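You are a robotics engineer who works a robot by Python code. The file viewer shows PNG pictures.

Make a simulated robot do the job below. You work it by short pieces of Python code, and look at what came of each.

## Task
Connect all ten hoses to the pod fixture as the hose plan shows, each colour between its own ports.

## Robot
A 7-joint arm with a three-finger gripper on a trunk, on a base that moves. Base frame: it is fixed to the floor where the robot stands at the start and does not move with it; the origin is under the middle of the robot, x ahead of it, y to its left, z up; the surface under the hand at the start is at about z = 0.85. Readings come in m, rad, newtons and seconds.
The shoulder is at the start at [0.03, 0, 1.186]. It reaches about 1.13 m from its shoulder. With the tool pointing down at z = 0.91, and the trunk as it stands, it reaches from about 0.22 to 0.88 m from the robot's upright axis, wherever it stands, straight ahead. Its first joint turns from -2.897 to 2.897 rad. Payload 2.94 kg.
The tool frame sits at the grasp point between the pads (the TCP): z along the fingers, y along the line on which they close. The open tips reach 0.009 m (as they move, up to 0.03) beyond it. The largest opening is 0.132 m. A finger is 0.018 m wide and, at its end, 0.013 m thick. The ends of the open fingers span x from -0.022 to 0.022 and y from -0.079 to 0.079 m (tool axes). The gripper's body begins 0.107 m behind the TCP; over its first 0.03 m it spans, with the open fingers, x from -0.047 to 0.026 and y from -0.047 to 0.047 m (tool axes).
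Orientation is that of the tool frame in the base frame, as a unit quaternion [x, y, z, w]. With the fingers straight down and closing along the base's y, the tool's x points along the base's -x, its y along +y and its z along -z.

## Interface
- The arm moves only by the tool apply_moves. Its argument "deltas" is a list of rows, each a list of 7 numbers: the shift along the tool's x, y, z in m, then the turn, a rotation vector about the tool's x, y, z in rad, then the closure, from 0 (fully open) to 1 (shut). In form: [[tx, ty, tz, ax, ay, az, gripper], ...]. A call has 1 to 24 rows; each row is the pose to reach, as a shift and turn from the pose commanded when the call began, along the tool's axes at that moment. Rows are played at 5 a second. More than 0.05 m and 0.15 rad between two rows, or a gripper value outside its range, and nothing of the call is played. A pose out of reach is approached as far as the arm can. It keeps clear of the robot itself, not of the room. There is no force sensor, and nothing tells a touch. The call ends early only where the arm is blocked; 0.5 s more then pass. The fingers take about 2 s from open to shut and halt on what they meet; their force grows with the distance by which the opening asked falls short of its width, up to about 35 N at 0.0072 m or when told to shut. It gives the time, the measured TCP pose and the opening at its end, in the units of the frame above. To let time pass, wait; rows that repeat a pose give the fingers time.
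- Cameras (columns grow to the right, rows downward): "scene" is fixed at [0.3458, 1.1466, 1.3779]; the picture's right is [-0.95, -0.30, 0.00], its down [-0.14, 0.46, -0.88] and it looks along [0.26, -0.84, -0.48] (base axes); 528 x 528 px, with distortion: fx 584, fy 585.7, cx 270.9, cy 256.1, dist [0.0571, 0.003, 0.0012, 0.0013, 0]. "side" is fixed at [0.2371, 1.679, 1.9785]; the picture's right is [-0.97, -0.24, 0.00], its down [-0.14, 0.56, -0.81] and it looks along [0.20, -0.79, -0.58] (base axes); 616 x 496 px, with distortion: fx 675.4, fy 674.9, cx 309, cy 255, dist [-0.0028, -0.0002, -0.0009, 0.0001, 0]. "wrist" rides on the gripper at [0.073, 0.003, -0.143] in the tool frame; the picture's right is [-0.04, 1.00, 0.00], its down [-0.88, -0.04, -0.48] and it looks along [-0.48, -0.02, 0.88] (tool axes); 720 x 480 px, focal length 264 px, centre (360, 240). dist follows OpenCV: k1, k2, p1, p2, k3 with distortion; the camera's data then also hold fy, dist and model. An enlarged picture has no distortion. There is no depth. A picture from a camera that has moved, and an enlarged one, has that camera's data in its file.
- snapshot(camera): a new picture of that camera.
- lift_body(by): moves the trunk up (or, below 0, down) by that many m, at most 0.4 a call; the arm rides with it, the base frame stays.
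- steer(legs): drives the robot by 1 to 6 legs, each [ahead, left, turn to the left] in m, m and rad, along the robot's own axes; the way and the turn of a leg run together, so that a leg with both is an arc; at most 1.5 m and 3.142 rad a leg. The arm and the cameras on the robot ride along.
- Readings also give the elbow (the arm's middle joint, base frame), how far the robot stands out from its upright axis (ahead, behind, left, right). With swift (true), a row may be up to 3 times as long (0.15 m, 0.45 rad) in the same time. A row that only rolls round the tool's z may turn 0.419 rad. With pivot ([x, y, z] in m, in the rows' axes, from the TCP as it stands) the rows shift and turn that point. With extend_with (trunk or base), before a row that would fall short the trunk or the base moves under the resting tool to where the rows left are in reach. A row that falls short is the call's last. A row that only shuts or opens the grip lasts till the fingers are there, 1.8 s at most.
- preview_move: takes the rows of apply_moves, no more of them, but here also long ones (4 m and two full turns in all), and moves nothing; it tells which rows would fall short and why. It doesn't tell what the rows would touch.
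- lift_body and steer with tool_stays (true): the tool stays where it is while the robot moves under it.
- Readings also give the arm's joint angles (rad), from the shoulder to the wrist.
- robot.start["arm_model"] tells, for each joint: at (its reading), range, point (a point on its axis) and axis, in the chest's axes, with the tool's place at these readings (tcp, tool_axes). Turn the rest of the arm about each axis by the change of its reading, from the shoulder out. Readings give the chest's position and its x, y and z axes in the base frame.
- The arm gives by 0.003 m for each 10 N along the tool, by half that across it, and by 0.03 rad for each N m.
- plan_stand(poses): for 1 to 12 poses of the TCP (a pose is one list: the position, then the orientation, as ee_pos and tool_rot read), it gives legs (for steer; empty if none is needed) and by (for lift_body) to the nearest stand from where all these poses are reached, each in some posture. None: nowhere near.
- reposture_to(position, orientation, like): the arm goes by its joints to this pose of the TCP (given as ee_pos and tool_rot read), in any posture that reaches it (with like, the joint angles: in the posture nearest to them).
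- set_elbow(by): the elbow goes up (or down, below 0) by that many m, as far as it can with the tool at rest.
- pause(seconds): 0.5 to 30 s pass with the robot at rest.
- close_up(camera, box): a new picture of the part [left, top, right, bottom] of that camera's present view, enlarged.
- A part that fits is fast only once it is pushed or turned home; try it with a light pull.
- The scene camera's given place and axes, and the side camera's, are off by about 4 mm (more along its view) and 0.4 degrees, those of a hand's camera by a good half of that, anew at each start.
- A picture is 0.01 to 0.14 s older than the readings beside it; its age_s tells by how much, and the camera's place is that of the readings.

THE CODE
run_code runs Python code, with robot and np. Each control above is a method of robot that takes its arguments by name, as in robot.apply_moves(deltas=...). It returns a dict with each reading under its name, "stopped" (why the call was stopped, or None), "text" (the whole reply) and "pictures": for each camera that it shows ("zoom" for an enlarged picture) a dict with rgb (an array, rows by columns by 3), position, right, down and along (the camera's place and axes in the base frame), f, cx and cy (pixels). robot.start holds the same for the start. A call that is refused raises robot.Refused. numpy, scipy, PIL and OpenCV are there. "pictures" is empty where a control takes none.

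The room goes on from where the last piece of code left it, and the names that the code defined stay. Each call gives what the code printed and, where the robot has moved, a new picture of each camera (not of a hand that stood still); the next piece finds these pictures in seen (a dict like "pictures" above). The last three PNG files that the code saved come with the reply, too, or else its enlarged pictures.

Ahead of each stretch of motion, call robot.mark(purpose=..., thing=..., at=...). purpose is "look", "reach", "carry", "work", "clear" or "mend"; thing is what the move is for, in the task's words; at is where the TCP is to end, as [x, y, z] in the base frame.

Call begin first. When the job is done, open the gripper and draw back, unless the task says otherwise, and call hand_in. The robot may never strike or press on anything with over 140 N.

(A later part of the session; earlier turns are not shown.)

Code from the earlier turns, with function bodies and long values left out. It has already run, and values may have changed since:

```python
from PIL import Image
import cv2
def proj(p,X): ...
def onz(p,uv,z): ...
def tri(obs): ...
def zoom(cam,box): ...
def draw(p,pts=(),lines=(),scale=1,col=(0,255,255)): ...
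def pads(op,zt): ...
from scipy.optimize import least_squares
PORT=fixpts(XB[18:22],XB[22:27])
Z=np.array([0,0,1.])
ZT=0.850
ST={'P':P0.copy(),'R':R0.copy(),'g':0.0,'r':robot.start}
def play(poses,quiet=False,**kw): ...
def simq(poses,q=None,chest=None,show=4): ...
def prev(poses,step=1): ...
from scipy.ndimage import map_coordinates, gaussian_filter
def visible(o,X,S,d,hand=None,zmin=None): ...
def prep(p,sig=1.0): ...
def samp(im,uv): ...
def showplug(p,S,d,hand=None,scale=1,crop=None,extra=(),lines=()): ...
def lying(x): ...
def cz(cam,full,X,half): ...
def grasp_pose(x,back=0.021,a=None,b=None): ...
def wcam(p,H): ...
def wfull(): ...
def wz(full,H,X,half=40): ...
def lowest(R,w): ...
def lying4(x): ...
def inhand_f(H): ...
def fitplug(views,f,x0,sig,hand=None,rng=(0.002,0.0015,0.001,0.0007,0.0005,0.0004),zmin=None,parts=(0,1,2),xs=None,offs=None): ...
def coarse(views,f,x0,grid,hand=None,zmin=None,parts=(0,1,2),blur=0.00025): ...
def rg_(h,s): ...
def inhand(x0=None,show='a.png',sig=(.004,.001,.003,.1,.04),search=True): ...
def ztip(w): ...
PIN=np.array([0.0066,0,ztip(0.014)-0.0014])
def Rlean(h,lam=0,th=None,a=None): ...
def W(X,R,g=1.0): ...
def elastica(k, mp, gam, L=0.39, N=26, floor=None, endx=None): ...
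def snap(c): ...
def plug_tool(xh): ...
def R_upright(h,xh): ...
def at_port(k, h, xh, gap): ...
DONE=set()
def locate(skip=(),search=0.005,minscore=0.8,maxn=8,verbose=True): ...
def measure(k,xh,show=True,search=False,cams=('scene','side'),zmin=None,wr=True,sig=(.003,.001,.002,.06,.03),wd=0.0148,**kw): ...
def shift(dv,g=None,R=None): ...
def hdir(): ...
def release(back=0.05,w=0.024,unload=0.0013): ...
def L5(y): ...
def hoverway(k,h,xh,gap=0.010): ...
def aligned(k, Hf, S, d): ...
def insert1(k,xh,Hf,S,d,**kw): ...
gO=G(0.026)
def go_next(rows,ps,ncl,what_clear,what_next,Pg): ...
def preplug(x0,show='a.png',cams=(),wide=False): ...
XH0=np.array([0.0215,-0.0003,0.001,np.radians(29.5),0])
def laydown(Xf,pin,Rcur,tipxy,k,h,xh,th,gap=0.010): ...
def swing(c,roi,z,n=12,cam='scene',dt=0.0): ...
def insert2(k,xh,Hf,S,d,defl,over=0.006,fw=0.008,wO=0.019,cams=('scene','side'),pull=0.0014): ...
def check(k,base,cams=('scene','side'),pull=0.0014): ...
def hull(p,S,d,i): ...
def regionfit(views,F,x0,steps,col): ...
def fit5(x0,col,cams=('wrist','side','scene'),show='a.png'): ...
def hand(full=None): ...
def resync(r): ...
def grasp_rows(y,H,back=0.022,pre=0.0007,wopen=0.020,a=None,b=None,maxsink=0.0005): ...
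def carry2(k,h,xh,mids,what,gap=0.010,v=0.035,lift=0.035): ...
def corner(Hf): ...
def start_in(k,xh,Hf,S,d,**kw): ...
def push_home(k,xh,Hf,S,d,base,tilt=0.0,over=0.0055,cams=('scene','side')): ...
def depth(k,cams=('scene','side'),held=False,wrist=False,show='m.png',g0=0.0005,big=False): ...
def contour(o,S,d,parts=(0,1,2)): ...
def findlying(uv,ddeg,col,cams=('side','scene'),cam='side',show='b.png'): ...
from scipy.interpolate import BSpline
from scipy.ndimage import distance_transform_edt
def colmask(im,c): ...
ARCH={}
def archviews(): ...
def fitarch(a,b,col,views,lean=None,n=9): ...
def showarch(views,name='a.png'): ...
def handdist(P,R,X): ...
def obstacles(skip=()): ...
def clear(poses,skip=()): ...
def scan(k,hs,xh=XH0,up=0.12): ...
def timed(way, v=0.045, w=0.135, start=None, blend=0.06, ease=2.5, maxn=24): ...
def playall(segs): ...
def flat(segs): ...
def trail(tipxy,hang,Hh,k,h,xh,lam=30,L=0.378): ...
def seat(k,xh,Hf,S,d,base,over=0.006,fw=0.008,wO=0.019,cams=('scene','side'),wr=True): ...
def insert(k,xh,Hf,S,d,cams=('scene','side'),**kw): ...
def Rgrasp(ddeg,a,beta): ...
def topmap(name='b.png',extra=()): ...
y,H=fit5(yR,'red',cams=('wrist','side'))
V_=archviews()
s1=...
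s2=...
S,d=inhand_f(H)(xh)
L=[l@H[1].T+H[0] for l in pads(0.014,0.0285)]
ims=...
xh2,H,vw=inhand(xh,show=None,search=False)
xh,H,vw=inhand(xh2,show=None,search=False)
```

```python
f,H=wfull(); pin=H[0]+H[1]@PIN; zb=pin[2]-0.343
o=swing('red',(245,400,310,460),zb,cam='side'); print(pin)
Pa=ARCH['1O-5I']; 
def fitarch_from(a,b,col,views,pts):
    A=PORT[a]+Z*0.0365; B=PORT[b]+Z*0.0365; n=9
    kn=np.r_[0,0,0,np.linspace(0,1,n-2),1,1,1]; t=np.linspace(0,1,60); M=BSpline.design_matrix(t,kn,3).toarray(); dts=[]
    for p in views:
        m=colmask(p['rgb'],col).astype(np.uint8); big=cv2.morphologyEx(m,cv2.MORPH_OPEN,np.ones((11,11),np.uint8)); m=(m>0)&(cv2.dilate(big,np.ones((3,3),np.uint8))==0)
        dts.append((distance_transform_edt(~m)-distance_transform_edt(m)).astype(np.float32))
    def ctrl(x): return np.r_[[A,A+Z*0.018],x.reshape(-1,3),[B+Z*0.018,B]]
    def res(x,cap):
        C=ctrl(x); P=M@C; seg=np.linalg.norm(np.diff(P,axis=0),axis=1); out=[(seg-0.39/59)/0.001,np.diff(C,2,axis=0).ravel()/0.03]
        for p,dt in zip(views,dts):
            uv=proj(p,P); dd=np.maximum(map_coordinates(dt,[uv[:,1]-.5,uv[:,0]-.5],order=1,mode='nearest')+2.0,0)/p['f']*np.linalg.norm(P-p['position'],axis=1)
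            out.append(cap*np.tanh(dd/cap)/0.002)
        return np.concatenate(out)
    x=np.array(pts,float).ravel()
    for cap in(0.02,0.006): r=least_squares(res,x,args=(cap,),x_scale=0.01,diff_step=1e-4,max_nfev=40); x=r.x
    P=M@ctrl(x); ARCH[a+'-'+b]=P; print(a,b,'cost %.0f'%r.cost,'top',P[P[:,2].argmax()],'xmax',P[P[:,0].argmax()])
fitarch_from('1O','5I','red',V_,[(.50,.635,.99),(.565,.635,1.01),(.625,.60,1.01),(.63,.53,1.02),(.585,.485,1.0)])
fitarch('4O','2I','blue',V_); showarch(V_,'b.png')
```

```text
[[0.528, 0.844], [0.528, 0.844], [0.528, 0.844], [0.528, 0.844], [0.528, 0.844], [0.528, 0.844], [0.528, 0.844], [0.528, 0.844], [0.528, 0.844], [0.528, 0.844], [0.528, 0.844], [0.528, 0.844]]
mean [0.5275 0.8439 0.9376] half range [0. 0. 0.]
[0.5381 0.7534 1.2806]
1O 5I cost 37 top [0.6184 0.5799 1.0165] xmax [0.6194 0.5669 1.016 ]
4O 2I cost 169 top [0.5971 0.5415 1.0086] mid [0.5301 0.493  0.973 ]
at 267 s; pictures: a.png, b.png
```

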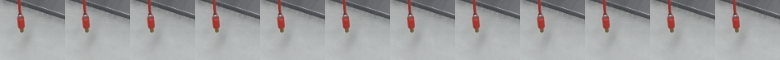

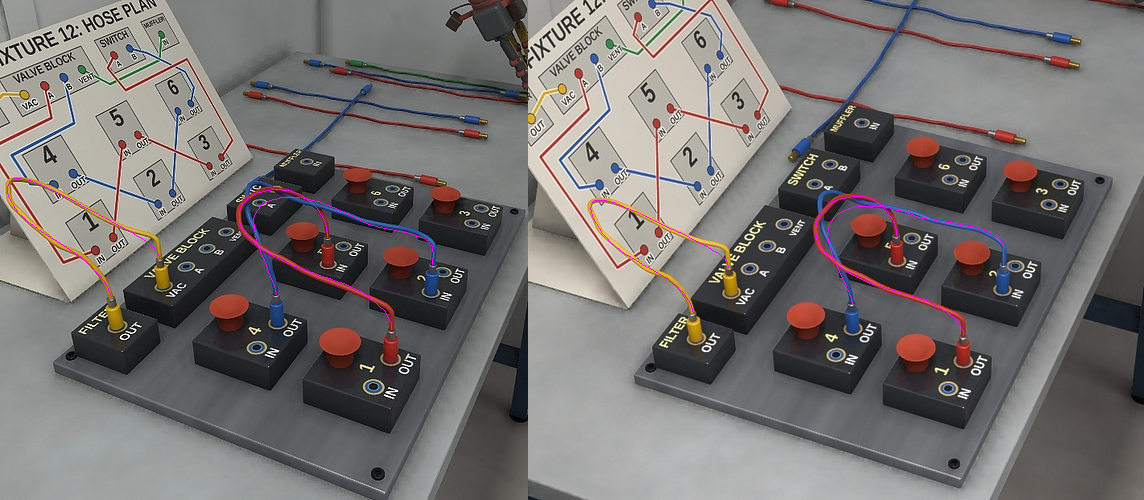

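```python
fitarch_from('4O','2I','blue',V_,[(.595,.59,.99),(.635,.55,1.025),(.62,.49,.99),(.54,.483,.97),(.47,.485,.975)])
Xf,e=tri([(snap('scene'),(197,512)),(snap('side'),(277,426)),(f,(276,213))]); print(Xf,e)
Xf=np.array([0.5275,0.844,zb]) if abs(Xf[2]-zb)<0.004 else onz(snap('side'),proj(snap('side'),[0.5275,0.844,zb])[0],Xf[2]); print(Xf)
hang=(Xf-pin)*[1,1,0]; Hh=pin[2]-(Xf[2]-0.028)
xh=np.array([0.0228,-0.0003,0.002,xh[3],xh[4]])
way=trail(np.array([0.500,0.815]),hang,Hh,'VA',75,xh)+hoverway('VA',75,xh,0.012)
sg=timed(way,ease=3,blend=0.03,v=0.032); print([len(s) for s in sg],clear(flat(sg))); simq(flat(sg),show=6)
r=playall(sg)
xh,Hf,S,d=measure('VA',xh)
```

```text
4O 2I cost 90 top [0.6219 0.5561 1.0239] xmax [0.6244 0.5388 1.0206]
[0.5078 0.8452 0.9408] [0.0011918259788423183, 0.00113689303760674, 0.00011534343572331922]
[0.5275 0.844  0.9376]
[20] {'4O-2I': 36, 'F-VAC': 37, 'plugVAC': 37}
0 [0.5288 0.7322 1.2914] [-0.44 -0.23  0.36  1.88  0.73  0.58  1.52] 
6 [0.577  0.6677 1.2068] [-0.25 -0.24  0.6   1.84  1.12  0.56  0.98] 
12 [0.6692 0.5617 1.0962] [0.02 0.02 0.76 1.6  1.29 0.75 0.61] 
18 [0.7091 0.5087 0.9573] [0.2  0.52 0.77 1.27 1.33 1.12 0.64] 
19 [0.7091 0.5087 0.9522] [0.2  0.53 0.77 1.27 1.34 1.12 0.63] 
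t 271.6 pos [0.7078 0.5067 0.953 ] err mm [-1.3 -2.   0.8] rot mrad [-2.7  3.4  2.4] w 0.0138 q [0.202, 0.538, 0.716, 1.332, 1.34, 1.117, 0.611] stopped None
VA [-1.6 -0. ] 0.74; VB [-1.9 -0.1] 0.77; VENT [-1.7 -0.2] 0.96; 4I [-1.6  0.3] 0.92; 1I [-1.3 -0.1] 0.06; 
corr mm [ 1.6  0.3 -0.2] mrad [-0.3 -0.6  1.2] rms 0.29 2
in hand [24.1 -0.3  3.1] [28.9 -0.7] res 0.04 442 | tip-port mm [-0.25 -0.75 10.18] tilt deg [-0.1  0.1]
at 272 s; pictures: scene, wrist, side, m.png
```

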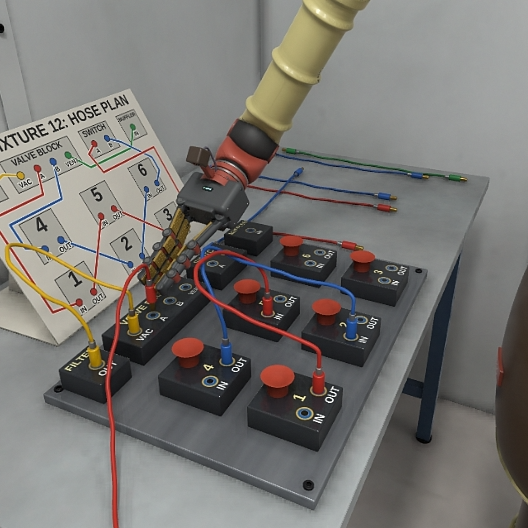

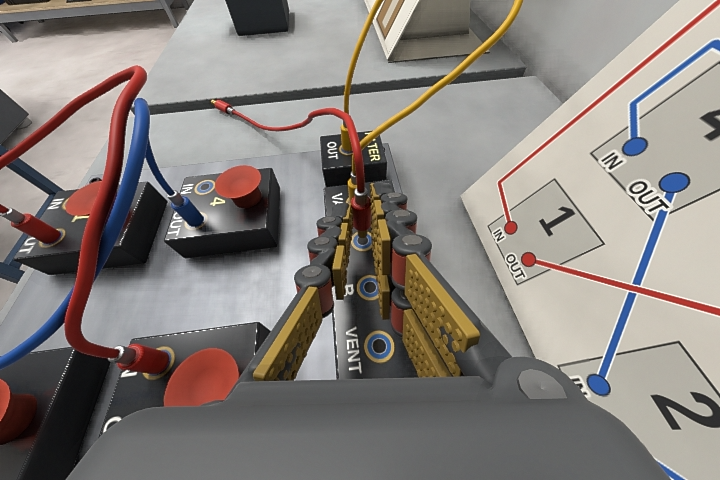

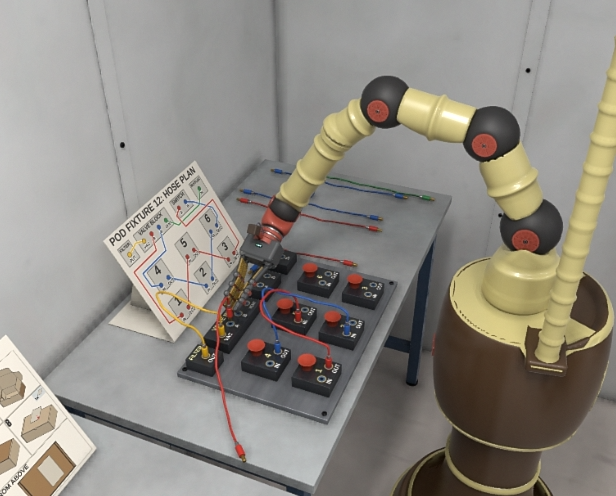

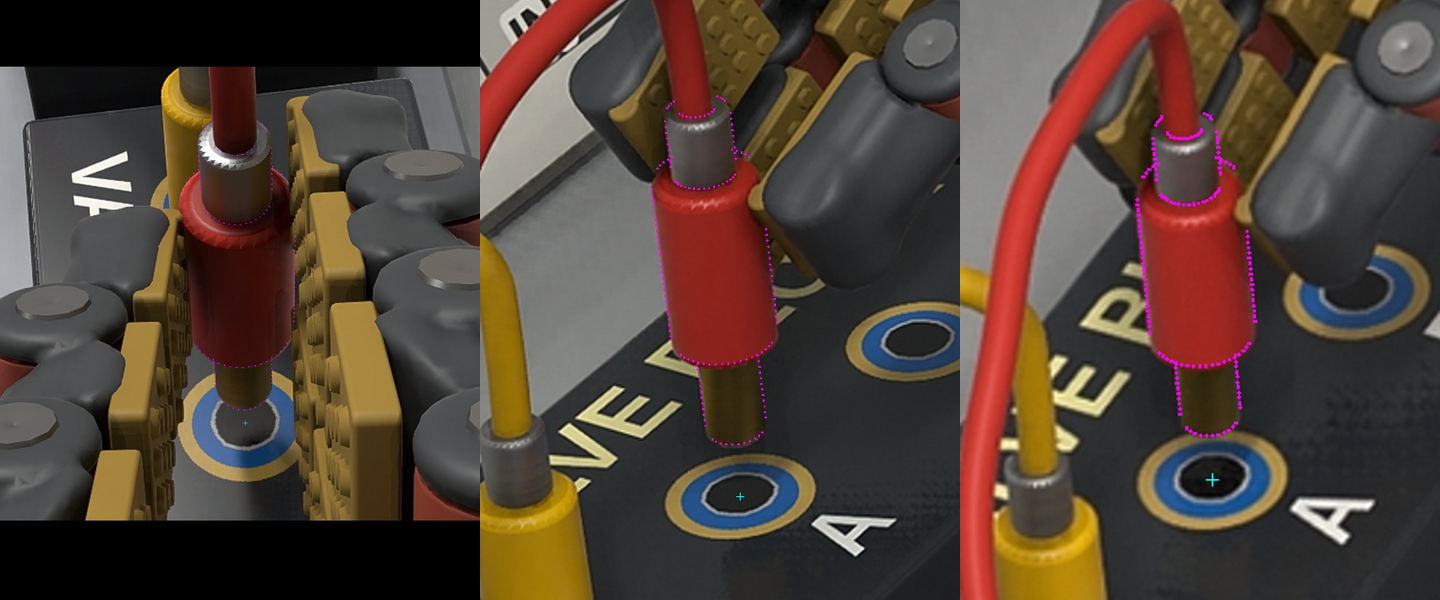

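```python
locate.__defaults__=((),0.005,0.68,9,True)
xh,Hf,S,d=measure('VA',xh,show=False,verbose=False)
insert('VA',xh,Hf,S,d,fw=0.010)
```

```text
corr mm [ 1.5  0.3 -0.3] mrad [0.1 0.  1. ] rms 0.31 4
in hand [24.3 -0.4  3.2] [28.9 -0.6] res 0.00 447 | tip-port mm [-0.17 -0.68  9.81] tilt deg [-0.   0.1]
t 273.1 pos [0.709  0.5076 0.9383] err mm [-0.1 -1.8  1.4] rot mrad [2.8 3.8 4.4] w 0.0138 q [0.202, 0.581, 0.689, 1.337, 1.354, 1.115, 0.583] stopped None

corr mm [0.4 0.1 0.3] mrad [-0.1 -0.2  1.5] rms 0.19 3
in hand [24.1 -0.3  3.2] [28.9 -0.7] res 0.01 383 | tip-port mm [ 0.03 -0.16 -3.88] tilt deg [-0.   0.3]
corner minus shoulder mm -2.0

corr mm [0.8 0.3 0.5] mrad [0.1 0.  1. ] rms 0.18 2
in hand [24.1 -0.2  3.2] [28.7 -0.5] res 0.01 352 | tip-port mm [ 0.16 -0.34 -9.35] tilt deg [0.1 0.4]
stage 1: arm gives 4.0 mm, corner 3.4 mm
t 277.6 pos [0.7127 0.518  0.9308] err mm [ 0.9 -1.   4.8] rot mrad [11.  -2.5  4.6] w 0.0141 q [0.187, 0.606, 0.691, 1.318, 1.375, 1.114, 0.576] stopped None

corr mm [0.3 0.2 1.1] mrad [0.4 0.4 1.4] rms 0.26 3
VA shoulder gap mm -0.75 at [ 0.2 -0.4] tilt [-2.3  3.4] res 0.01 162
pressed: arm gives 6.1 mm, finger corner 3.0 mm
t 278.2 pos [0.7128 0.5183 0.931 ] err mm [ 1.  -0.7 -2.7] rot mrad [ 1.3  1.7 -0.2] w 0.0141 q [0.185, 0.595, 0.691, 1.328, 1.374, 1.107, 0.579] stopped None

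corr mm [0.8 0.4 1.3] mrad [0.5 0.4 2. ] rms 0.33 3
VA shoulder gap mm -0.18 at [ 0.2 -0.2] tilt [-1.7  1.6] res 0.01 168
pulled: arm gives 1.5 mm, hand rose 0.1 mm
at 278 s; pictures: scene, wrist, side, m.png
```

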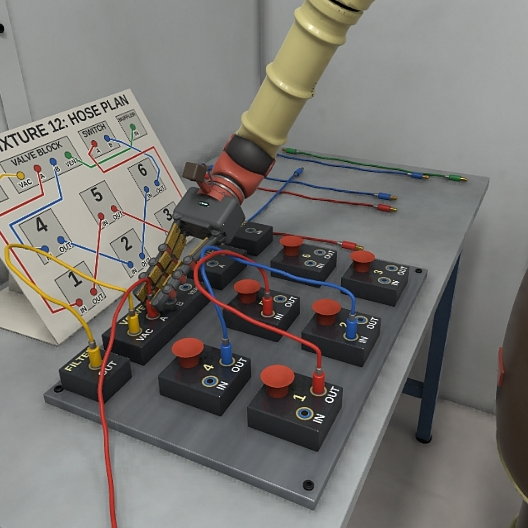

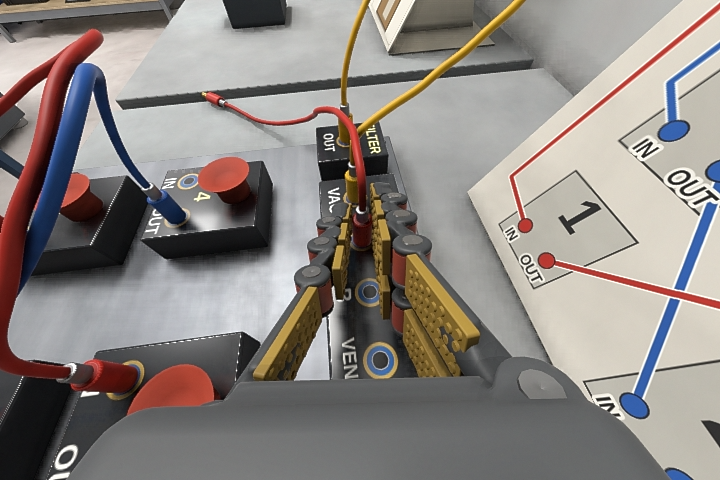

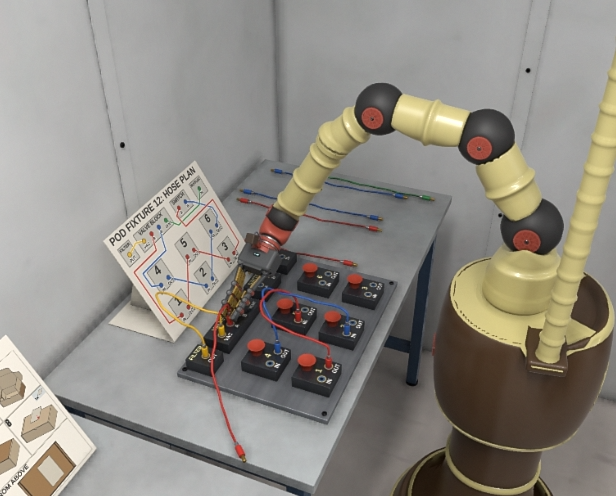

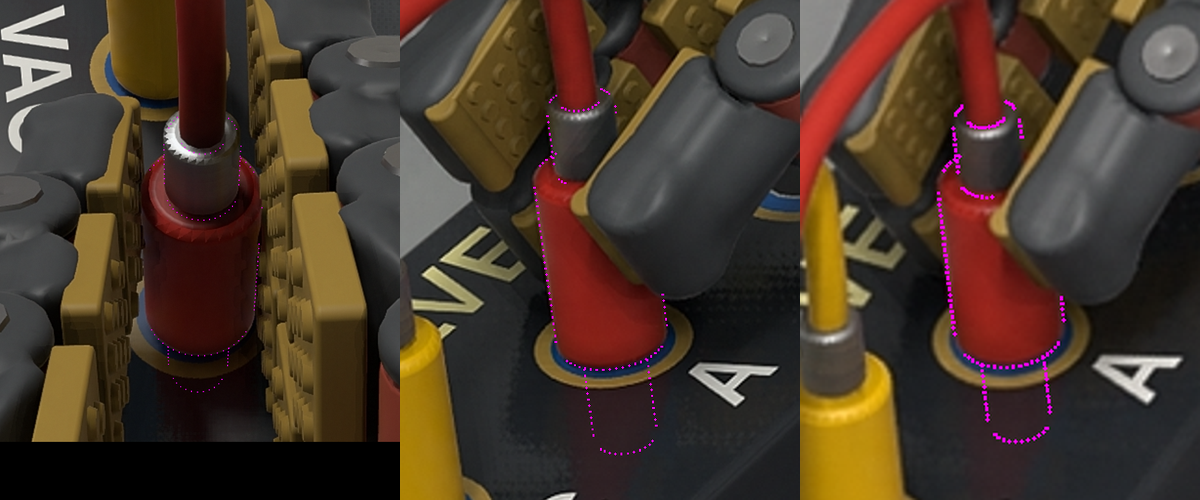

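```python
DONE.add('VA')
yR=findlying((242,453),125,'red',cams=('side',))
Pg,Rg=grasp_pose(yR[:3],0.022)
rows,st,wb=release(unload=ST['pull'],back=0.06,w=0.022)
hd_=np.degrees(yR[2])+180
way=[W([0.68,0.47,1.08],Rlean(90,25),gO),W([0.62,0.58,1.17],Rlean(170,60),gO),W([0.585,0.72,1.12],Rlean(260,68),gO),(Pg-0.12*Rg[:,2],Rg,gO),(Pg-0.04*Rg[:,2],Rg,gO)]
sg=timed([wb]+way,start=st,blend=0.04,w=0.145); ps=flat(sg); print([len(s) for s in sg],clear(ps[4:]),clear([(Pg,Rg,1)])); simq(ps)
```

```text
plug [0.5832 0.8605] 129.1 table dz 0.7 mm, incline -1.3 deg res 0.00 138
[20, 20] {} {}
0 [0.7098 0.5118 0.9369] [0.19 0.59 0.69 1.33 1.36 1.11 0.59] 
4 [0.6864 0.4564 1.0501] [0.21 0.4  0.53 1.4  0.89 1.11 0.9 ] 
8 [0.6665 0.4822 1.1222] [0.06 0.32 0.43 1.37 0.5  1.2  0.92] 
12 [0.6464 0.5308 1.1593] [-0.12  0.26  0.4   1.36  0.25  1.22  0.7 ] 
16 [0.6265 0.5796 1.1941] [-0.3   0.18  0.39  1.39  0.01  1.19  0.47] 
20 [0.6189 0.6054 1.1868] [-0.35  0.16  0.4   1.41  0.01  1.14  0.23] 
24 [0.6057 0.652  1.1708] [-0.41  0.15  0.43  1.43  0.05  1.07 -0.23] 
28 [0.591  0.7037 1.1531] [-0.48  0.17  0.45  1.43  0.11  1.01 -0.76] 
32 [0.6123 0.7607 1.0832] [-0.46  0.41  0.44  1.24  0.32  1.1  -1.39] 
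36 [0.6504 0.8202 0.9808] [-0.45  0.94  0.3   0.79  0.46  1.46 -1.85] 
39 [0.6169 0.8413 0.9157] [-0.5   0.95  0.37  0.83  0.49  1.34 -1.89]
at 278 s; pictures: b.png
```

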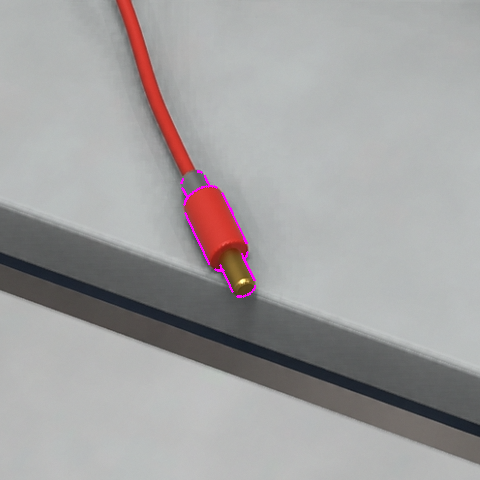

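```python
r=go_next(rows,sg[0],4,'red plug in VALVE BLOCK A','red hose, second plug',Pg); r=playall(sg[1:])
y,H=fit5(yR,'red',cams=('wrist','side'))
```

```text
t 281.6 pos [0.69   0.4608 1.0151] err mm [-1.1 -0.6  0.6] rot mrad [-4.2 -0.7 -3.3] w 0.0237 q [0.241, 0.428, 0.599, 1.415, 1.065, 1.101, 0.77] stopped None
t 285.9 pos [0.6196 0.6024 1.1873] err mm [-0.1 -0.4 -0.4] rot mrad [-0.5 -0.3 -0.2] w 0.0255 q [-0.342, 0.15, 0.398, 1.419, 0.009, 1.145, 0.253] stopped None
t 290.2 pos [0.6177 0.8416 0.9151] err mm [ 0.8  0.3 -0.6] rot mrad [-1.   5.7 -4.8] w 0.0255 q [-0.496, 0.929, 0.377, 0.862, 0.49, 1.333, -1.897] stopped None
plug [0.5825 0.8611] 129.5 table dz 0.8 mm, incline -0.9 deg res 0.07 160
at 290 s; pictures: scene, wrist, side, a.png
```

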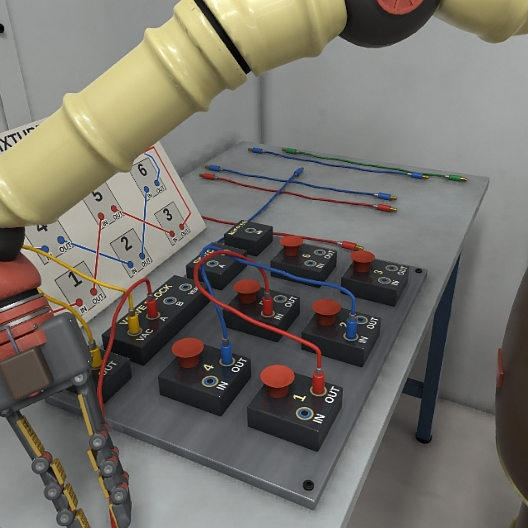

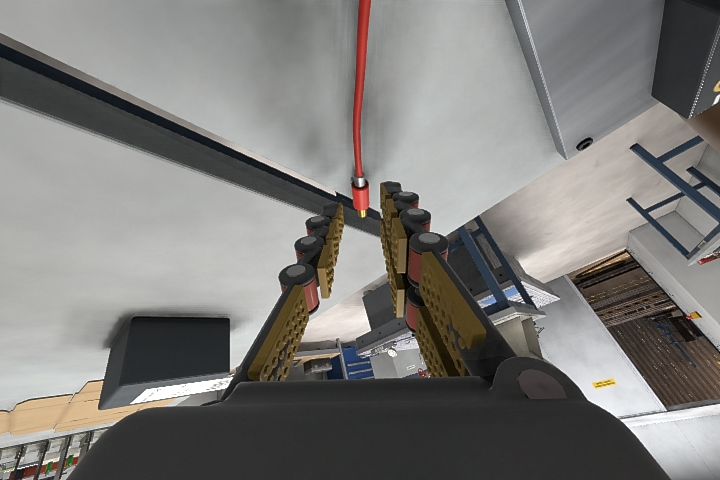

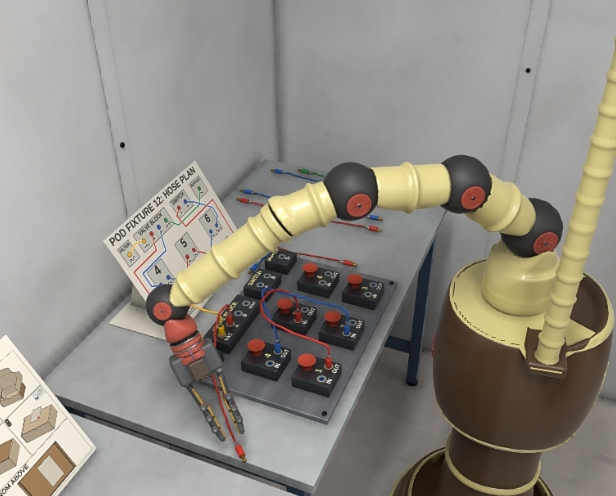

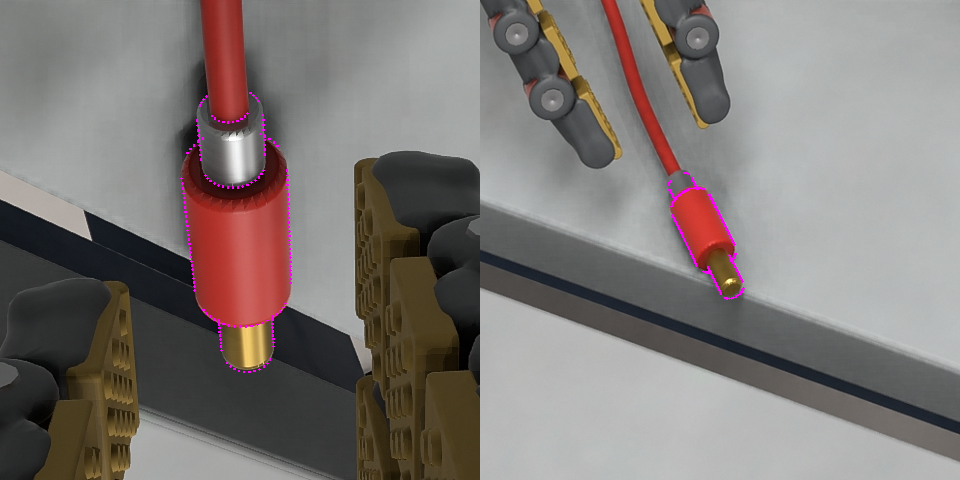

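```python
fit5.ztab=min(fit5.ztab,ZT)
r=play(grasp_rows(y,H,back=0.022,pre=0.0015))
xh,H,vw=inhand(XH0,show=None)
ah=np.degrees(xh[3])
ps=carry2('1I',-35,xh,[W([0.575,0.83,0.97],Rlean(-50,55,a=ah)),W([0.50,0.73,1.0],Rlean(-38,15,a=ah))],'red hose')
print(clear(ps), [round(np.linalg.norm(p[0]+p[1]@PIN-PORT['VA']-Z*.036),3) for p in ps[::3]])
r=play(ps)
xh,Hf,S,d=measure('1I',xh)
```

```text
room -0.2 sink -0.2 up 1.4
t 291.9 pos [0.6006 0.851  0.8837] err mm [ 1.1 -0.5  3.5] rot mrad [-0.8  3.1 -1.1] w 0.0134 q [-0.518, 0.948, 0.401, 0.871, 0.499, 1.281, -1.911] stopped None
in hand mm [21.63 -0.25  1.5 ] deg [29.6  1.2] res 0.061 119 sd [0.8 0.1 0.7 6.4 2. ]
0 [0.5995 0.8515 0.8868] [-0.52  0.95  0.4   0.86  0.5   1.29 -1.91] 
4 [0.5836 0.8438 0.9571] [-0.63  0.65  0.47  1.08  0.22  1.07 -1.73] 
8 [0.546  0.8123 1.    ] [-0.82  0.38  0.57  1.33 -0.36  0.9  -1.27] 
12 [0.485  0.7471 1.0119] [-1.03  0.2   0.74  1.54 -0.93  1.03 -0.78] 
16 [0.4385 0.6756 0.956 ] [-1.14  0.2   0.95  1.65 -1.23  1.14 -0.35] 
17 [0.4385 0.6756 0.9495] [-1.14  0.21  0.96  1.64 -1.23  1.14 -0.34] 
every row is in reach
{'1O-5I': 14, 'plug1O': 16, 'cups': 35} [np.float64(0.348), np.float64(0.335), np.float64(0.328), np.float64(0.306), np.float64(0.296), np.float64(0.285)]
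t 296.7 pos [0.4389 0.6753 0.9492] err mm [ 0.4 -0.3 -0.3] rot mrad [-1.3  2.4  1.2] w 0.0134 q [-1.14, 0.208, 0.953, 1.646, -1.234, 1.136, -0.337] stopped None
1I [-0.2  0.3] 0.7; 4I [-0. -0.] 0.95; 2O [-0.3 -0.8] 0.92; 5O [ 0.2 -1.1] 0.94; VB [ 0.8 -1.1] 0.95; 3I [-0.4 -1.9] 0.93; VENT [ 0.9 -1.4] 0.95; 6I [ 0.3 -2.3] 0.93; 3O [-0.5 -2.4] 0.94; 
corr mm [ 0.2 -0.4 -0. ] mrad [3.  0.3 1.7] rms 0.28 9
in hand [21.8 -0.2  1.7] [29.4  1.5] res 0.01 282 | tip-port mm [-1.04 -1.26  9.18] tilt deg [-0.6  0.1]
at 297 s; pictures: scene, wrist, side, m.png
```

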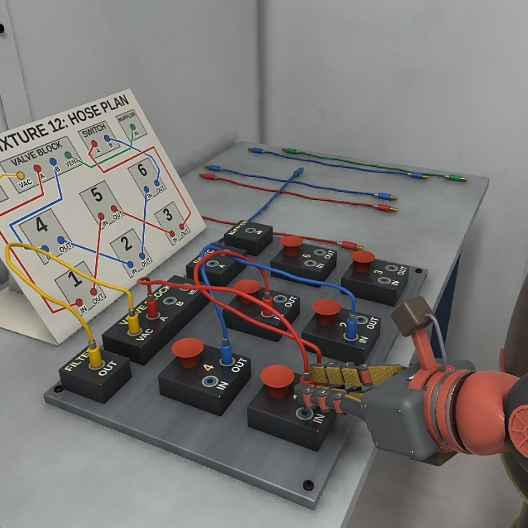

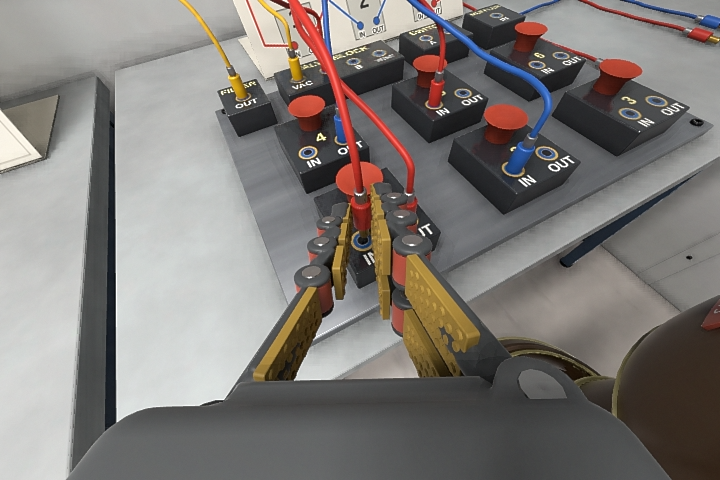

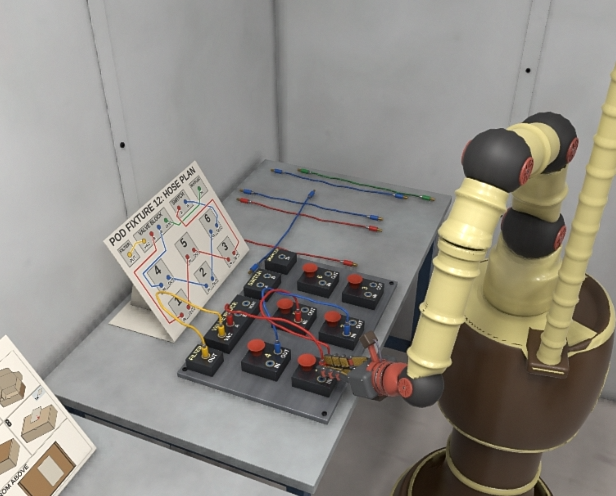

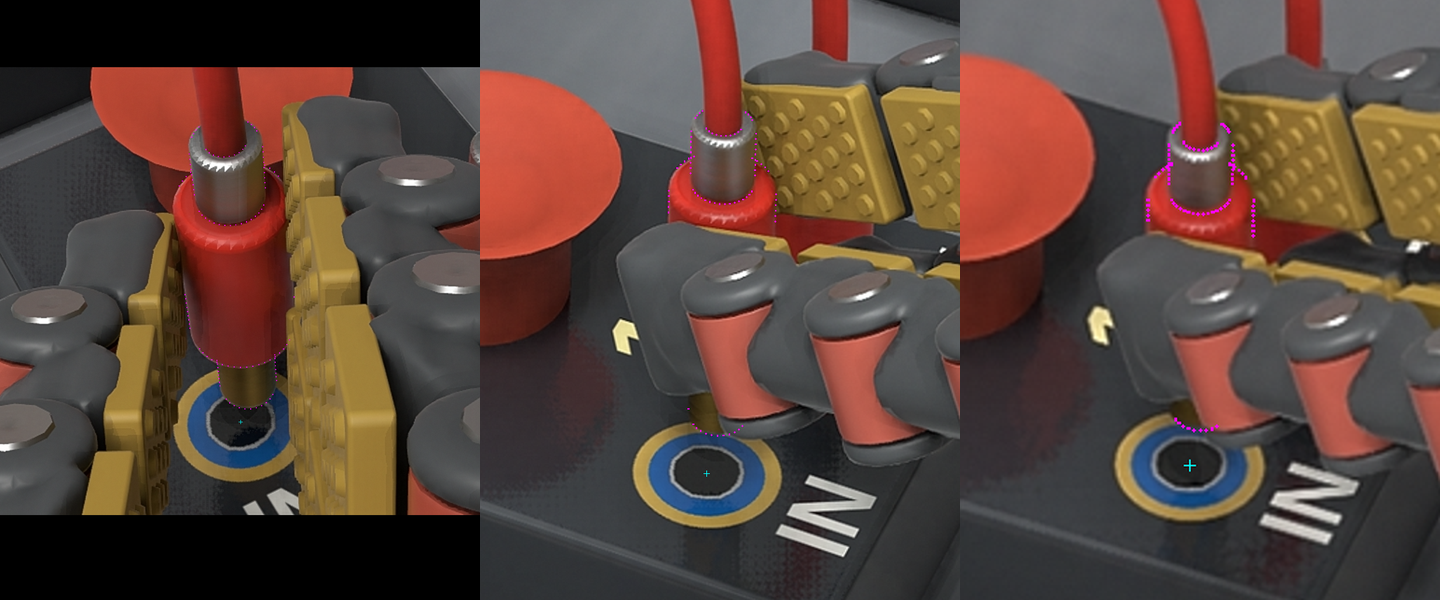

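```python
import inspect
insert('1I',xh,Hf,S,d)
```

```text
t 297.9 pos [0.4385 0.677  0.9352] err mm [-0.5  0.1  0.7] rot mrad [ 0.  -2.7 -3.2] w 0.0134 q [-1.143, 0.244, 0.969, 1.616, -1.246, 1.143, -0.304] stopped None

corr mm [ 0.1 -1.   0.6] mrad [2.6 0.6 3.7] rms 0.34 7
in hand [21.8 -0.2  1.9] [28.5  1.4] res 0.01 241 | tip-port mm [-0.51  0.42 -4.36] tilt deg [-0.3  0.6]
corner minus shoulder mm -4.7

corr mm [-0.2 -0.3  1.2] mrad [2.5 0.1 2.3] rms 0.31 7
in hand [22.  -0.2  2. ] [28.6  1.4] res 0.04 236 | tip-port mm [-0.35  0.38 -9.06] tilt deg [-0.1  0.5]
stage 1: arm gives 1.7 mm, corner 1.3 mm
t 302.1 pos [0.4455 0.6713 0.9314] err mm [-0.1 -1.1  4.8] rot mrad [-9.9 -9.   1.5] w 0.0139 q [-1.127, 0.258, 0.97, 1.607, -1.265, 1.143, -0.302] stopped None

corr mm [0.2 0.2 0.2] mrad [3.1 2.5 1.4] rms 0.29 7
1I shoulder gap mm -0.12 at [-0.1  0. ] tilt [ 0.4 -0.6] res 0.05 117
pressed: arm gives 5.7 mm, finger corner 2.7 mm
t 302.9 pos [0.4458 0.6711 0.9316] err mm [ 0.2 -1.3 -2.3] rot mrad [-3.9  4.2  2.9] w 0.0139 q [-1.126, 0.248, 0.97, 1.62, -1.265, 1.134, -0.305] stopped None

corr mm [ 0.1 -0.   0.6] mrad [1.9 0.1 1.7] rms 0.23 7
1I shoulder gap mm 0.07 at [-0.1 -0. ] tilt [ 0.  -0.4] res 0.05 117
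pulled: arm gives 1.4 mm, hand rose 0.2 mm
at 303 s; pictures: scene, wrist, side, m.png
```

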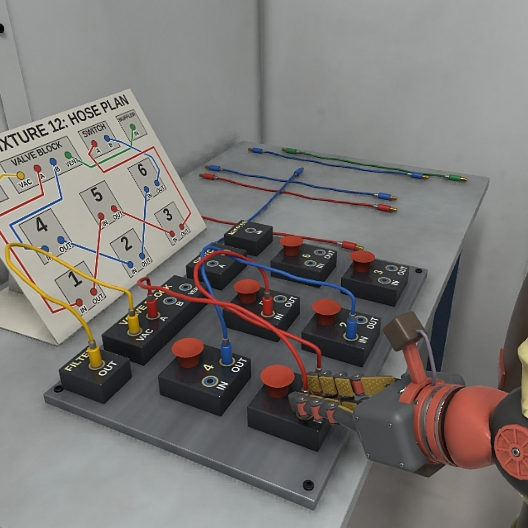

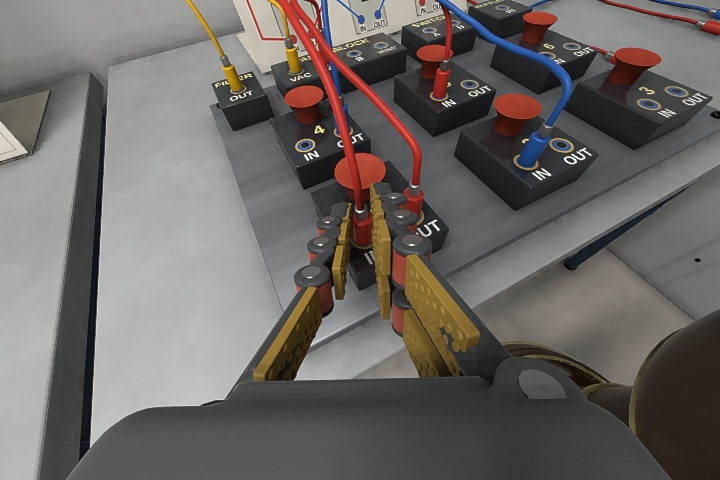

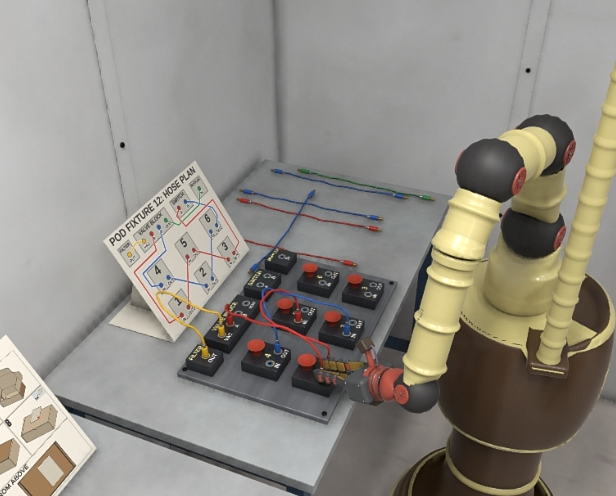

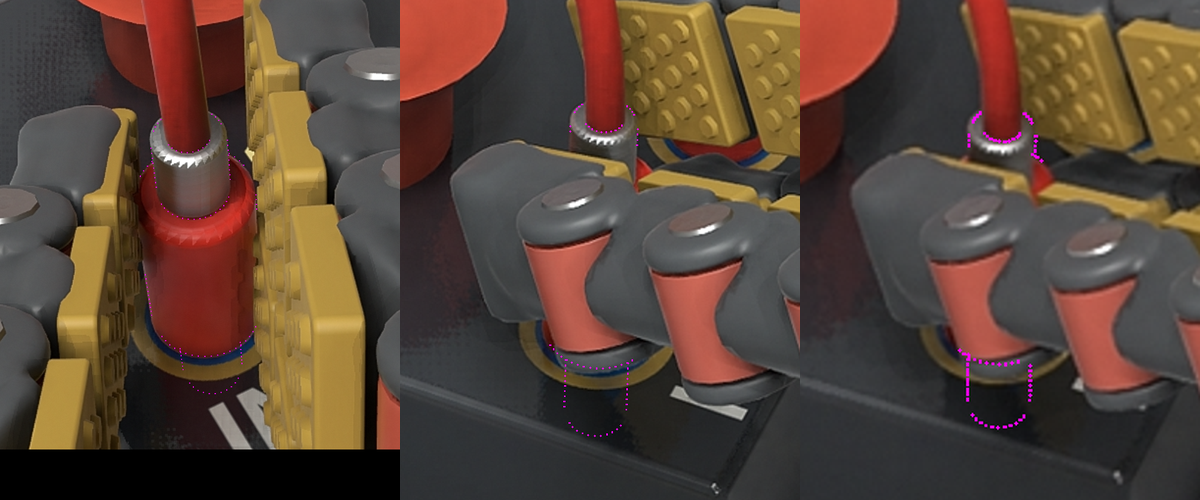

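```python
DONE.add('1I')
V_=archviews()
Image.fromarray(np.hstack([v['rgb'][:500] for v in V_])).save('c.png')
print([v['rgb'].shape for v in V_])
fitarch_from('VA','1I','red',V_,[(0.70,0.53,0.985),(0.655,0.545,1.02),(0.59,0.58,1.02),(0.52,0.62,1.005),(0.475,0.65,0.975)])
showarch(V_); topmap()
for k,P in ARCH.items(): print(k); print(P[::6])
```

```text
[(528, 528, 3), (500, 616, 3)]
VA 1I cost 96 top [0.5921 0.6336 1.0287] xmax [0.7146 0.5364 0.9335]
4O-2I
[[0.5768 0.6007 0.9335]
 [0.5841 0.6015 0.9711]
 [0.6019 0.5907 1.006 ]
 [0.6199 0.5618 1.0234]
 [0.6232 0.5276 1.0153]
 [0.606  0.5011 0.9934]
 [0.5703 0.4898 0.9758]
 [0.5262 0.4866 0.9686]
 [0.4828 0.4885 0.9666]
 [0.4475 0.4978 0.955 ]]
F-VAC
[[0.7325 0.654  0.9335]
 [0.7398 0.6609 0.9694]
 [0.7607 0.6733 1.0028]
 [0.7911 0.6778 1.0264]
 [0.8223 0.6609 1.0408]
 [0.8415 0.6295 1.0395]
 [0.8381 0.6    1.0187]
 [0.8157 0.5837 0.9951]
 [0.7797 0.5804 0.9767]
 [0.7379 0.5789 0.9566]]
1O-5I
[[0.4532 0.6196 0.9335]
 [0.4695 0.6227 0.9641]
 [0.5041 0.6298 0.9853]
 [0.5426 0.6345 0.9969]
 [0.5808 0.627  1.0071]
 [0.6096 0.6036 1.015 ]
 [0.6194 0.5669 1.016 ]
 [0.6091 0.529  1.0102]
 [0.5863 0.5003 0.9945]
 [0.5658 0.4866 0.9633]]
VA-1I
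[[0.7146 0.5364 0.9335]
 [0.7083 0.5585 0.9591]
 [0.6806 0.5807 0.9716]
 [0.6388 0.5801 0.981 ]
 [0.6159 0.5921 1.004 ]
 [0.6033 0.6195 1.0263]
 [0.5771 0.6452 1.0262]
 [0.5393 0.6538 1.0147]
 [0.4993 0.6499 0.9964]
 [0.4691 0.6558 0.9638]]
at 303 s; pictures: c.png, a.png, b.png
```

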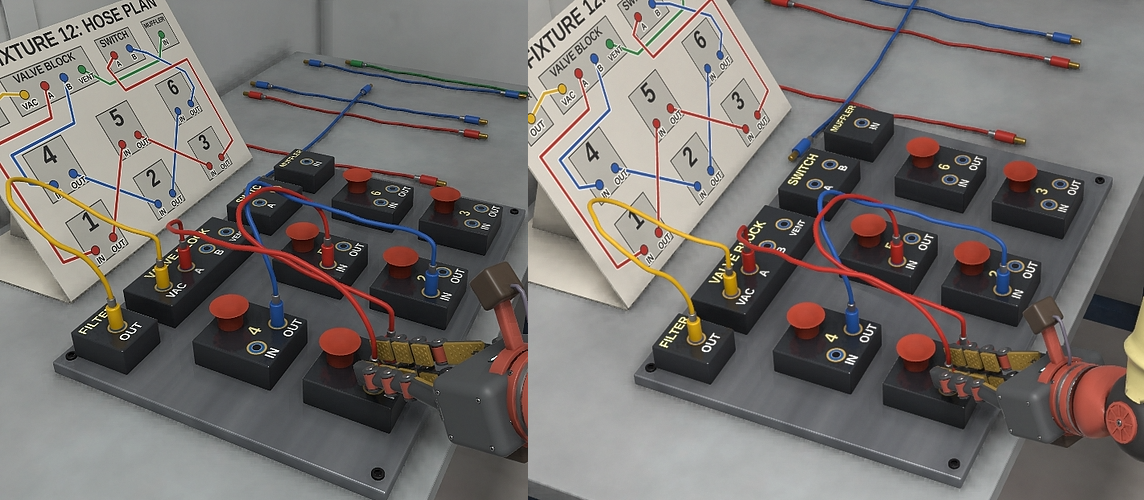

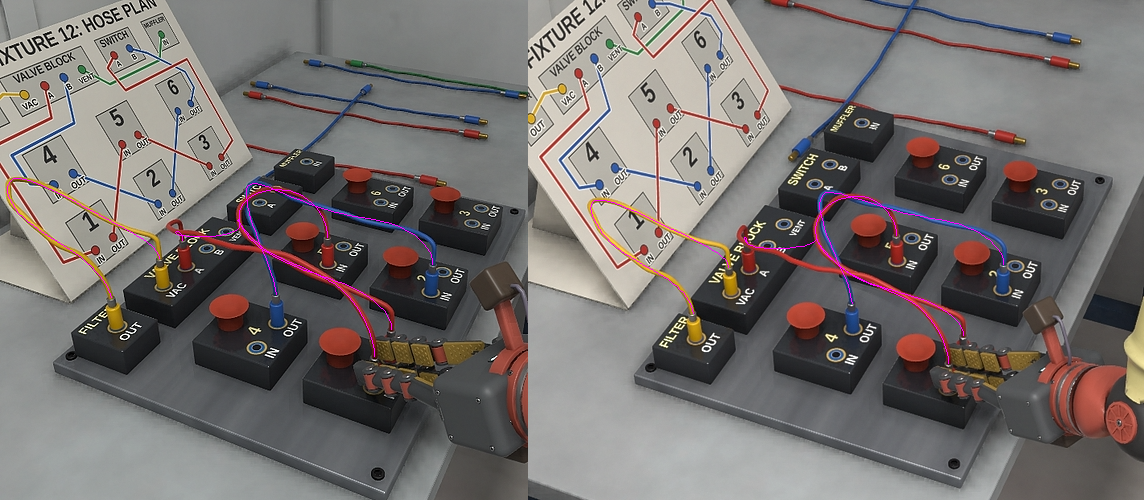

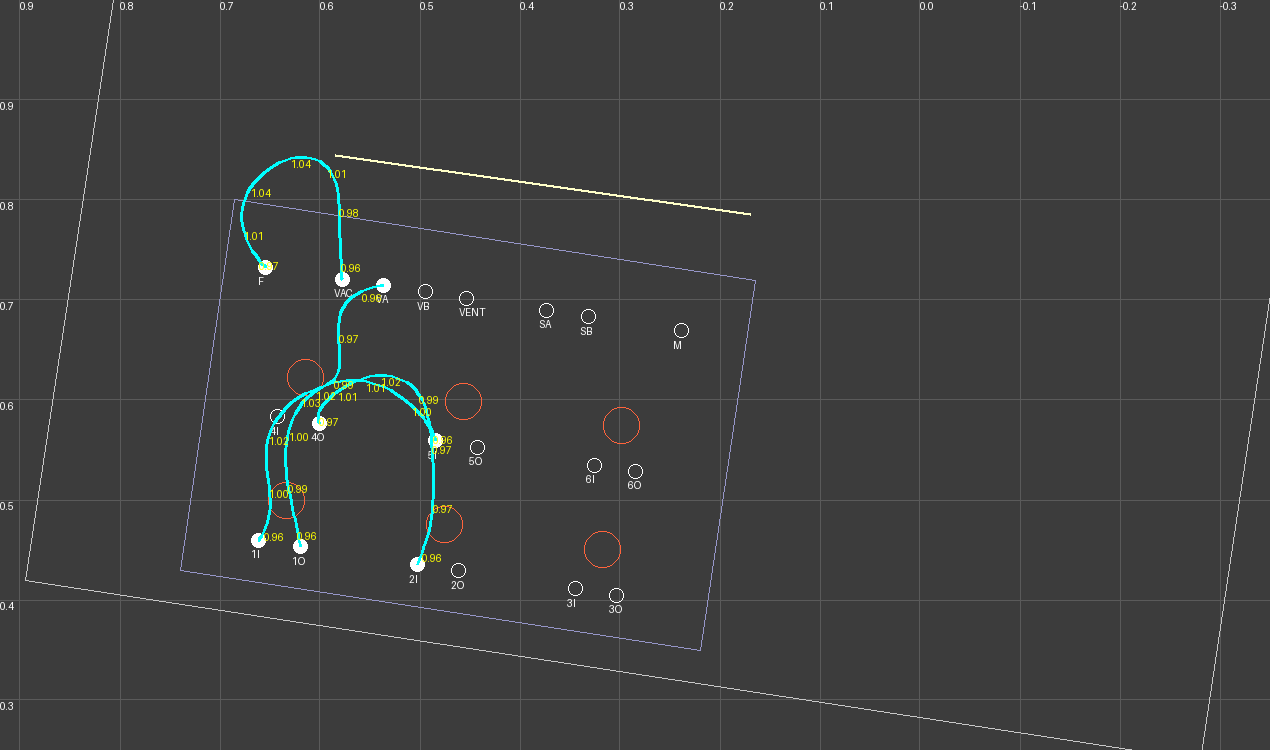

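```python
fitarch_from('VA','1I','red',V_,[(0.70,0.55,0.985),(0.655,0.58,0.99),(0.59,0.61,1.0),(0.52,0.64,1.0),(0.475,0.655,0.975)])
showarch(V_)
f,H=wfull(); draw(f,lines=list(ARCH.values()),scale=2,col=(0,255,0)).crop((300,0,1200,600)).save('b.png')
print(ARCH['VA-1I'][::5])
z1=zoom('scene',[130,230,340,410]); z2=zoom('side',[215,280,345,385])
Image.fromarray(np.hstack([z1['rgb'][:450],z2['rgb'][:450]])).save('c.png')
```

```text
VA 1I cost 27 top [0.5256 0.6618 1.025 ] xmax [0.7146 0.5364 0.9335]
[[0.7146 0.5364 0.9335]
 [0.7082 0.5514 0.957 ]
 [0.6899 0.5783 0.9733]
 [0.6624 0.5968 0.9836]
 [0.6323 0.6106 0.9915]
 [0.6046 0.6261 1.0003]
 [0.5778 0.6415 1.011 ]
 [0.5493 0.6539 1.0218]
 [0.5195 0.6636 1.0244]
 [0.4908 0.67   1.0127]
 [0.4699 0.6701 0.9887]
 [0.461  0.664  0.9576]]
at 303 s; pictures: a.png, b.png, c.png
```

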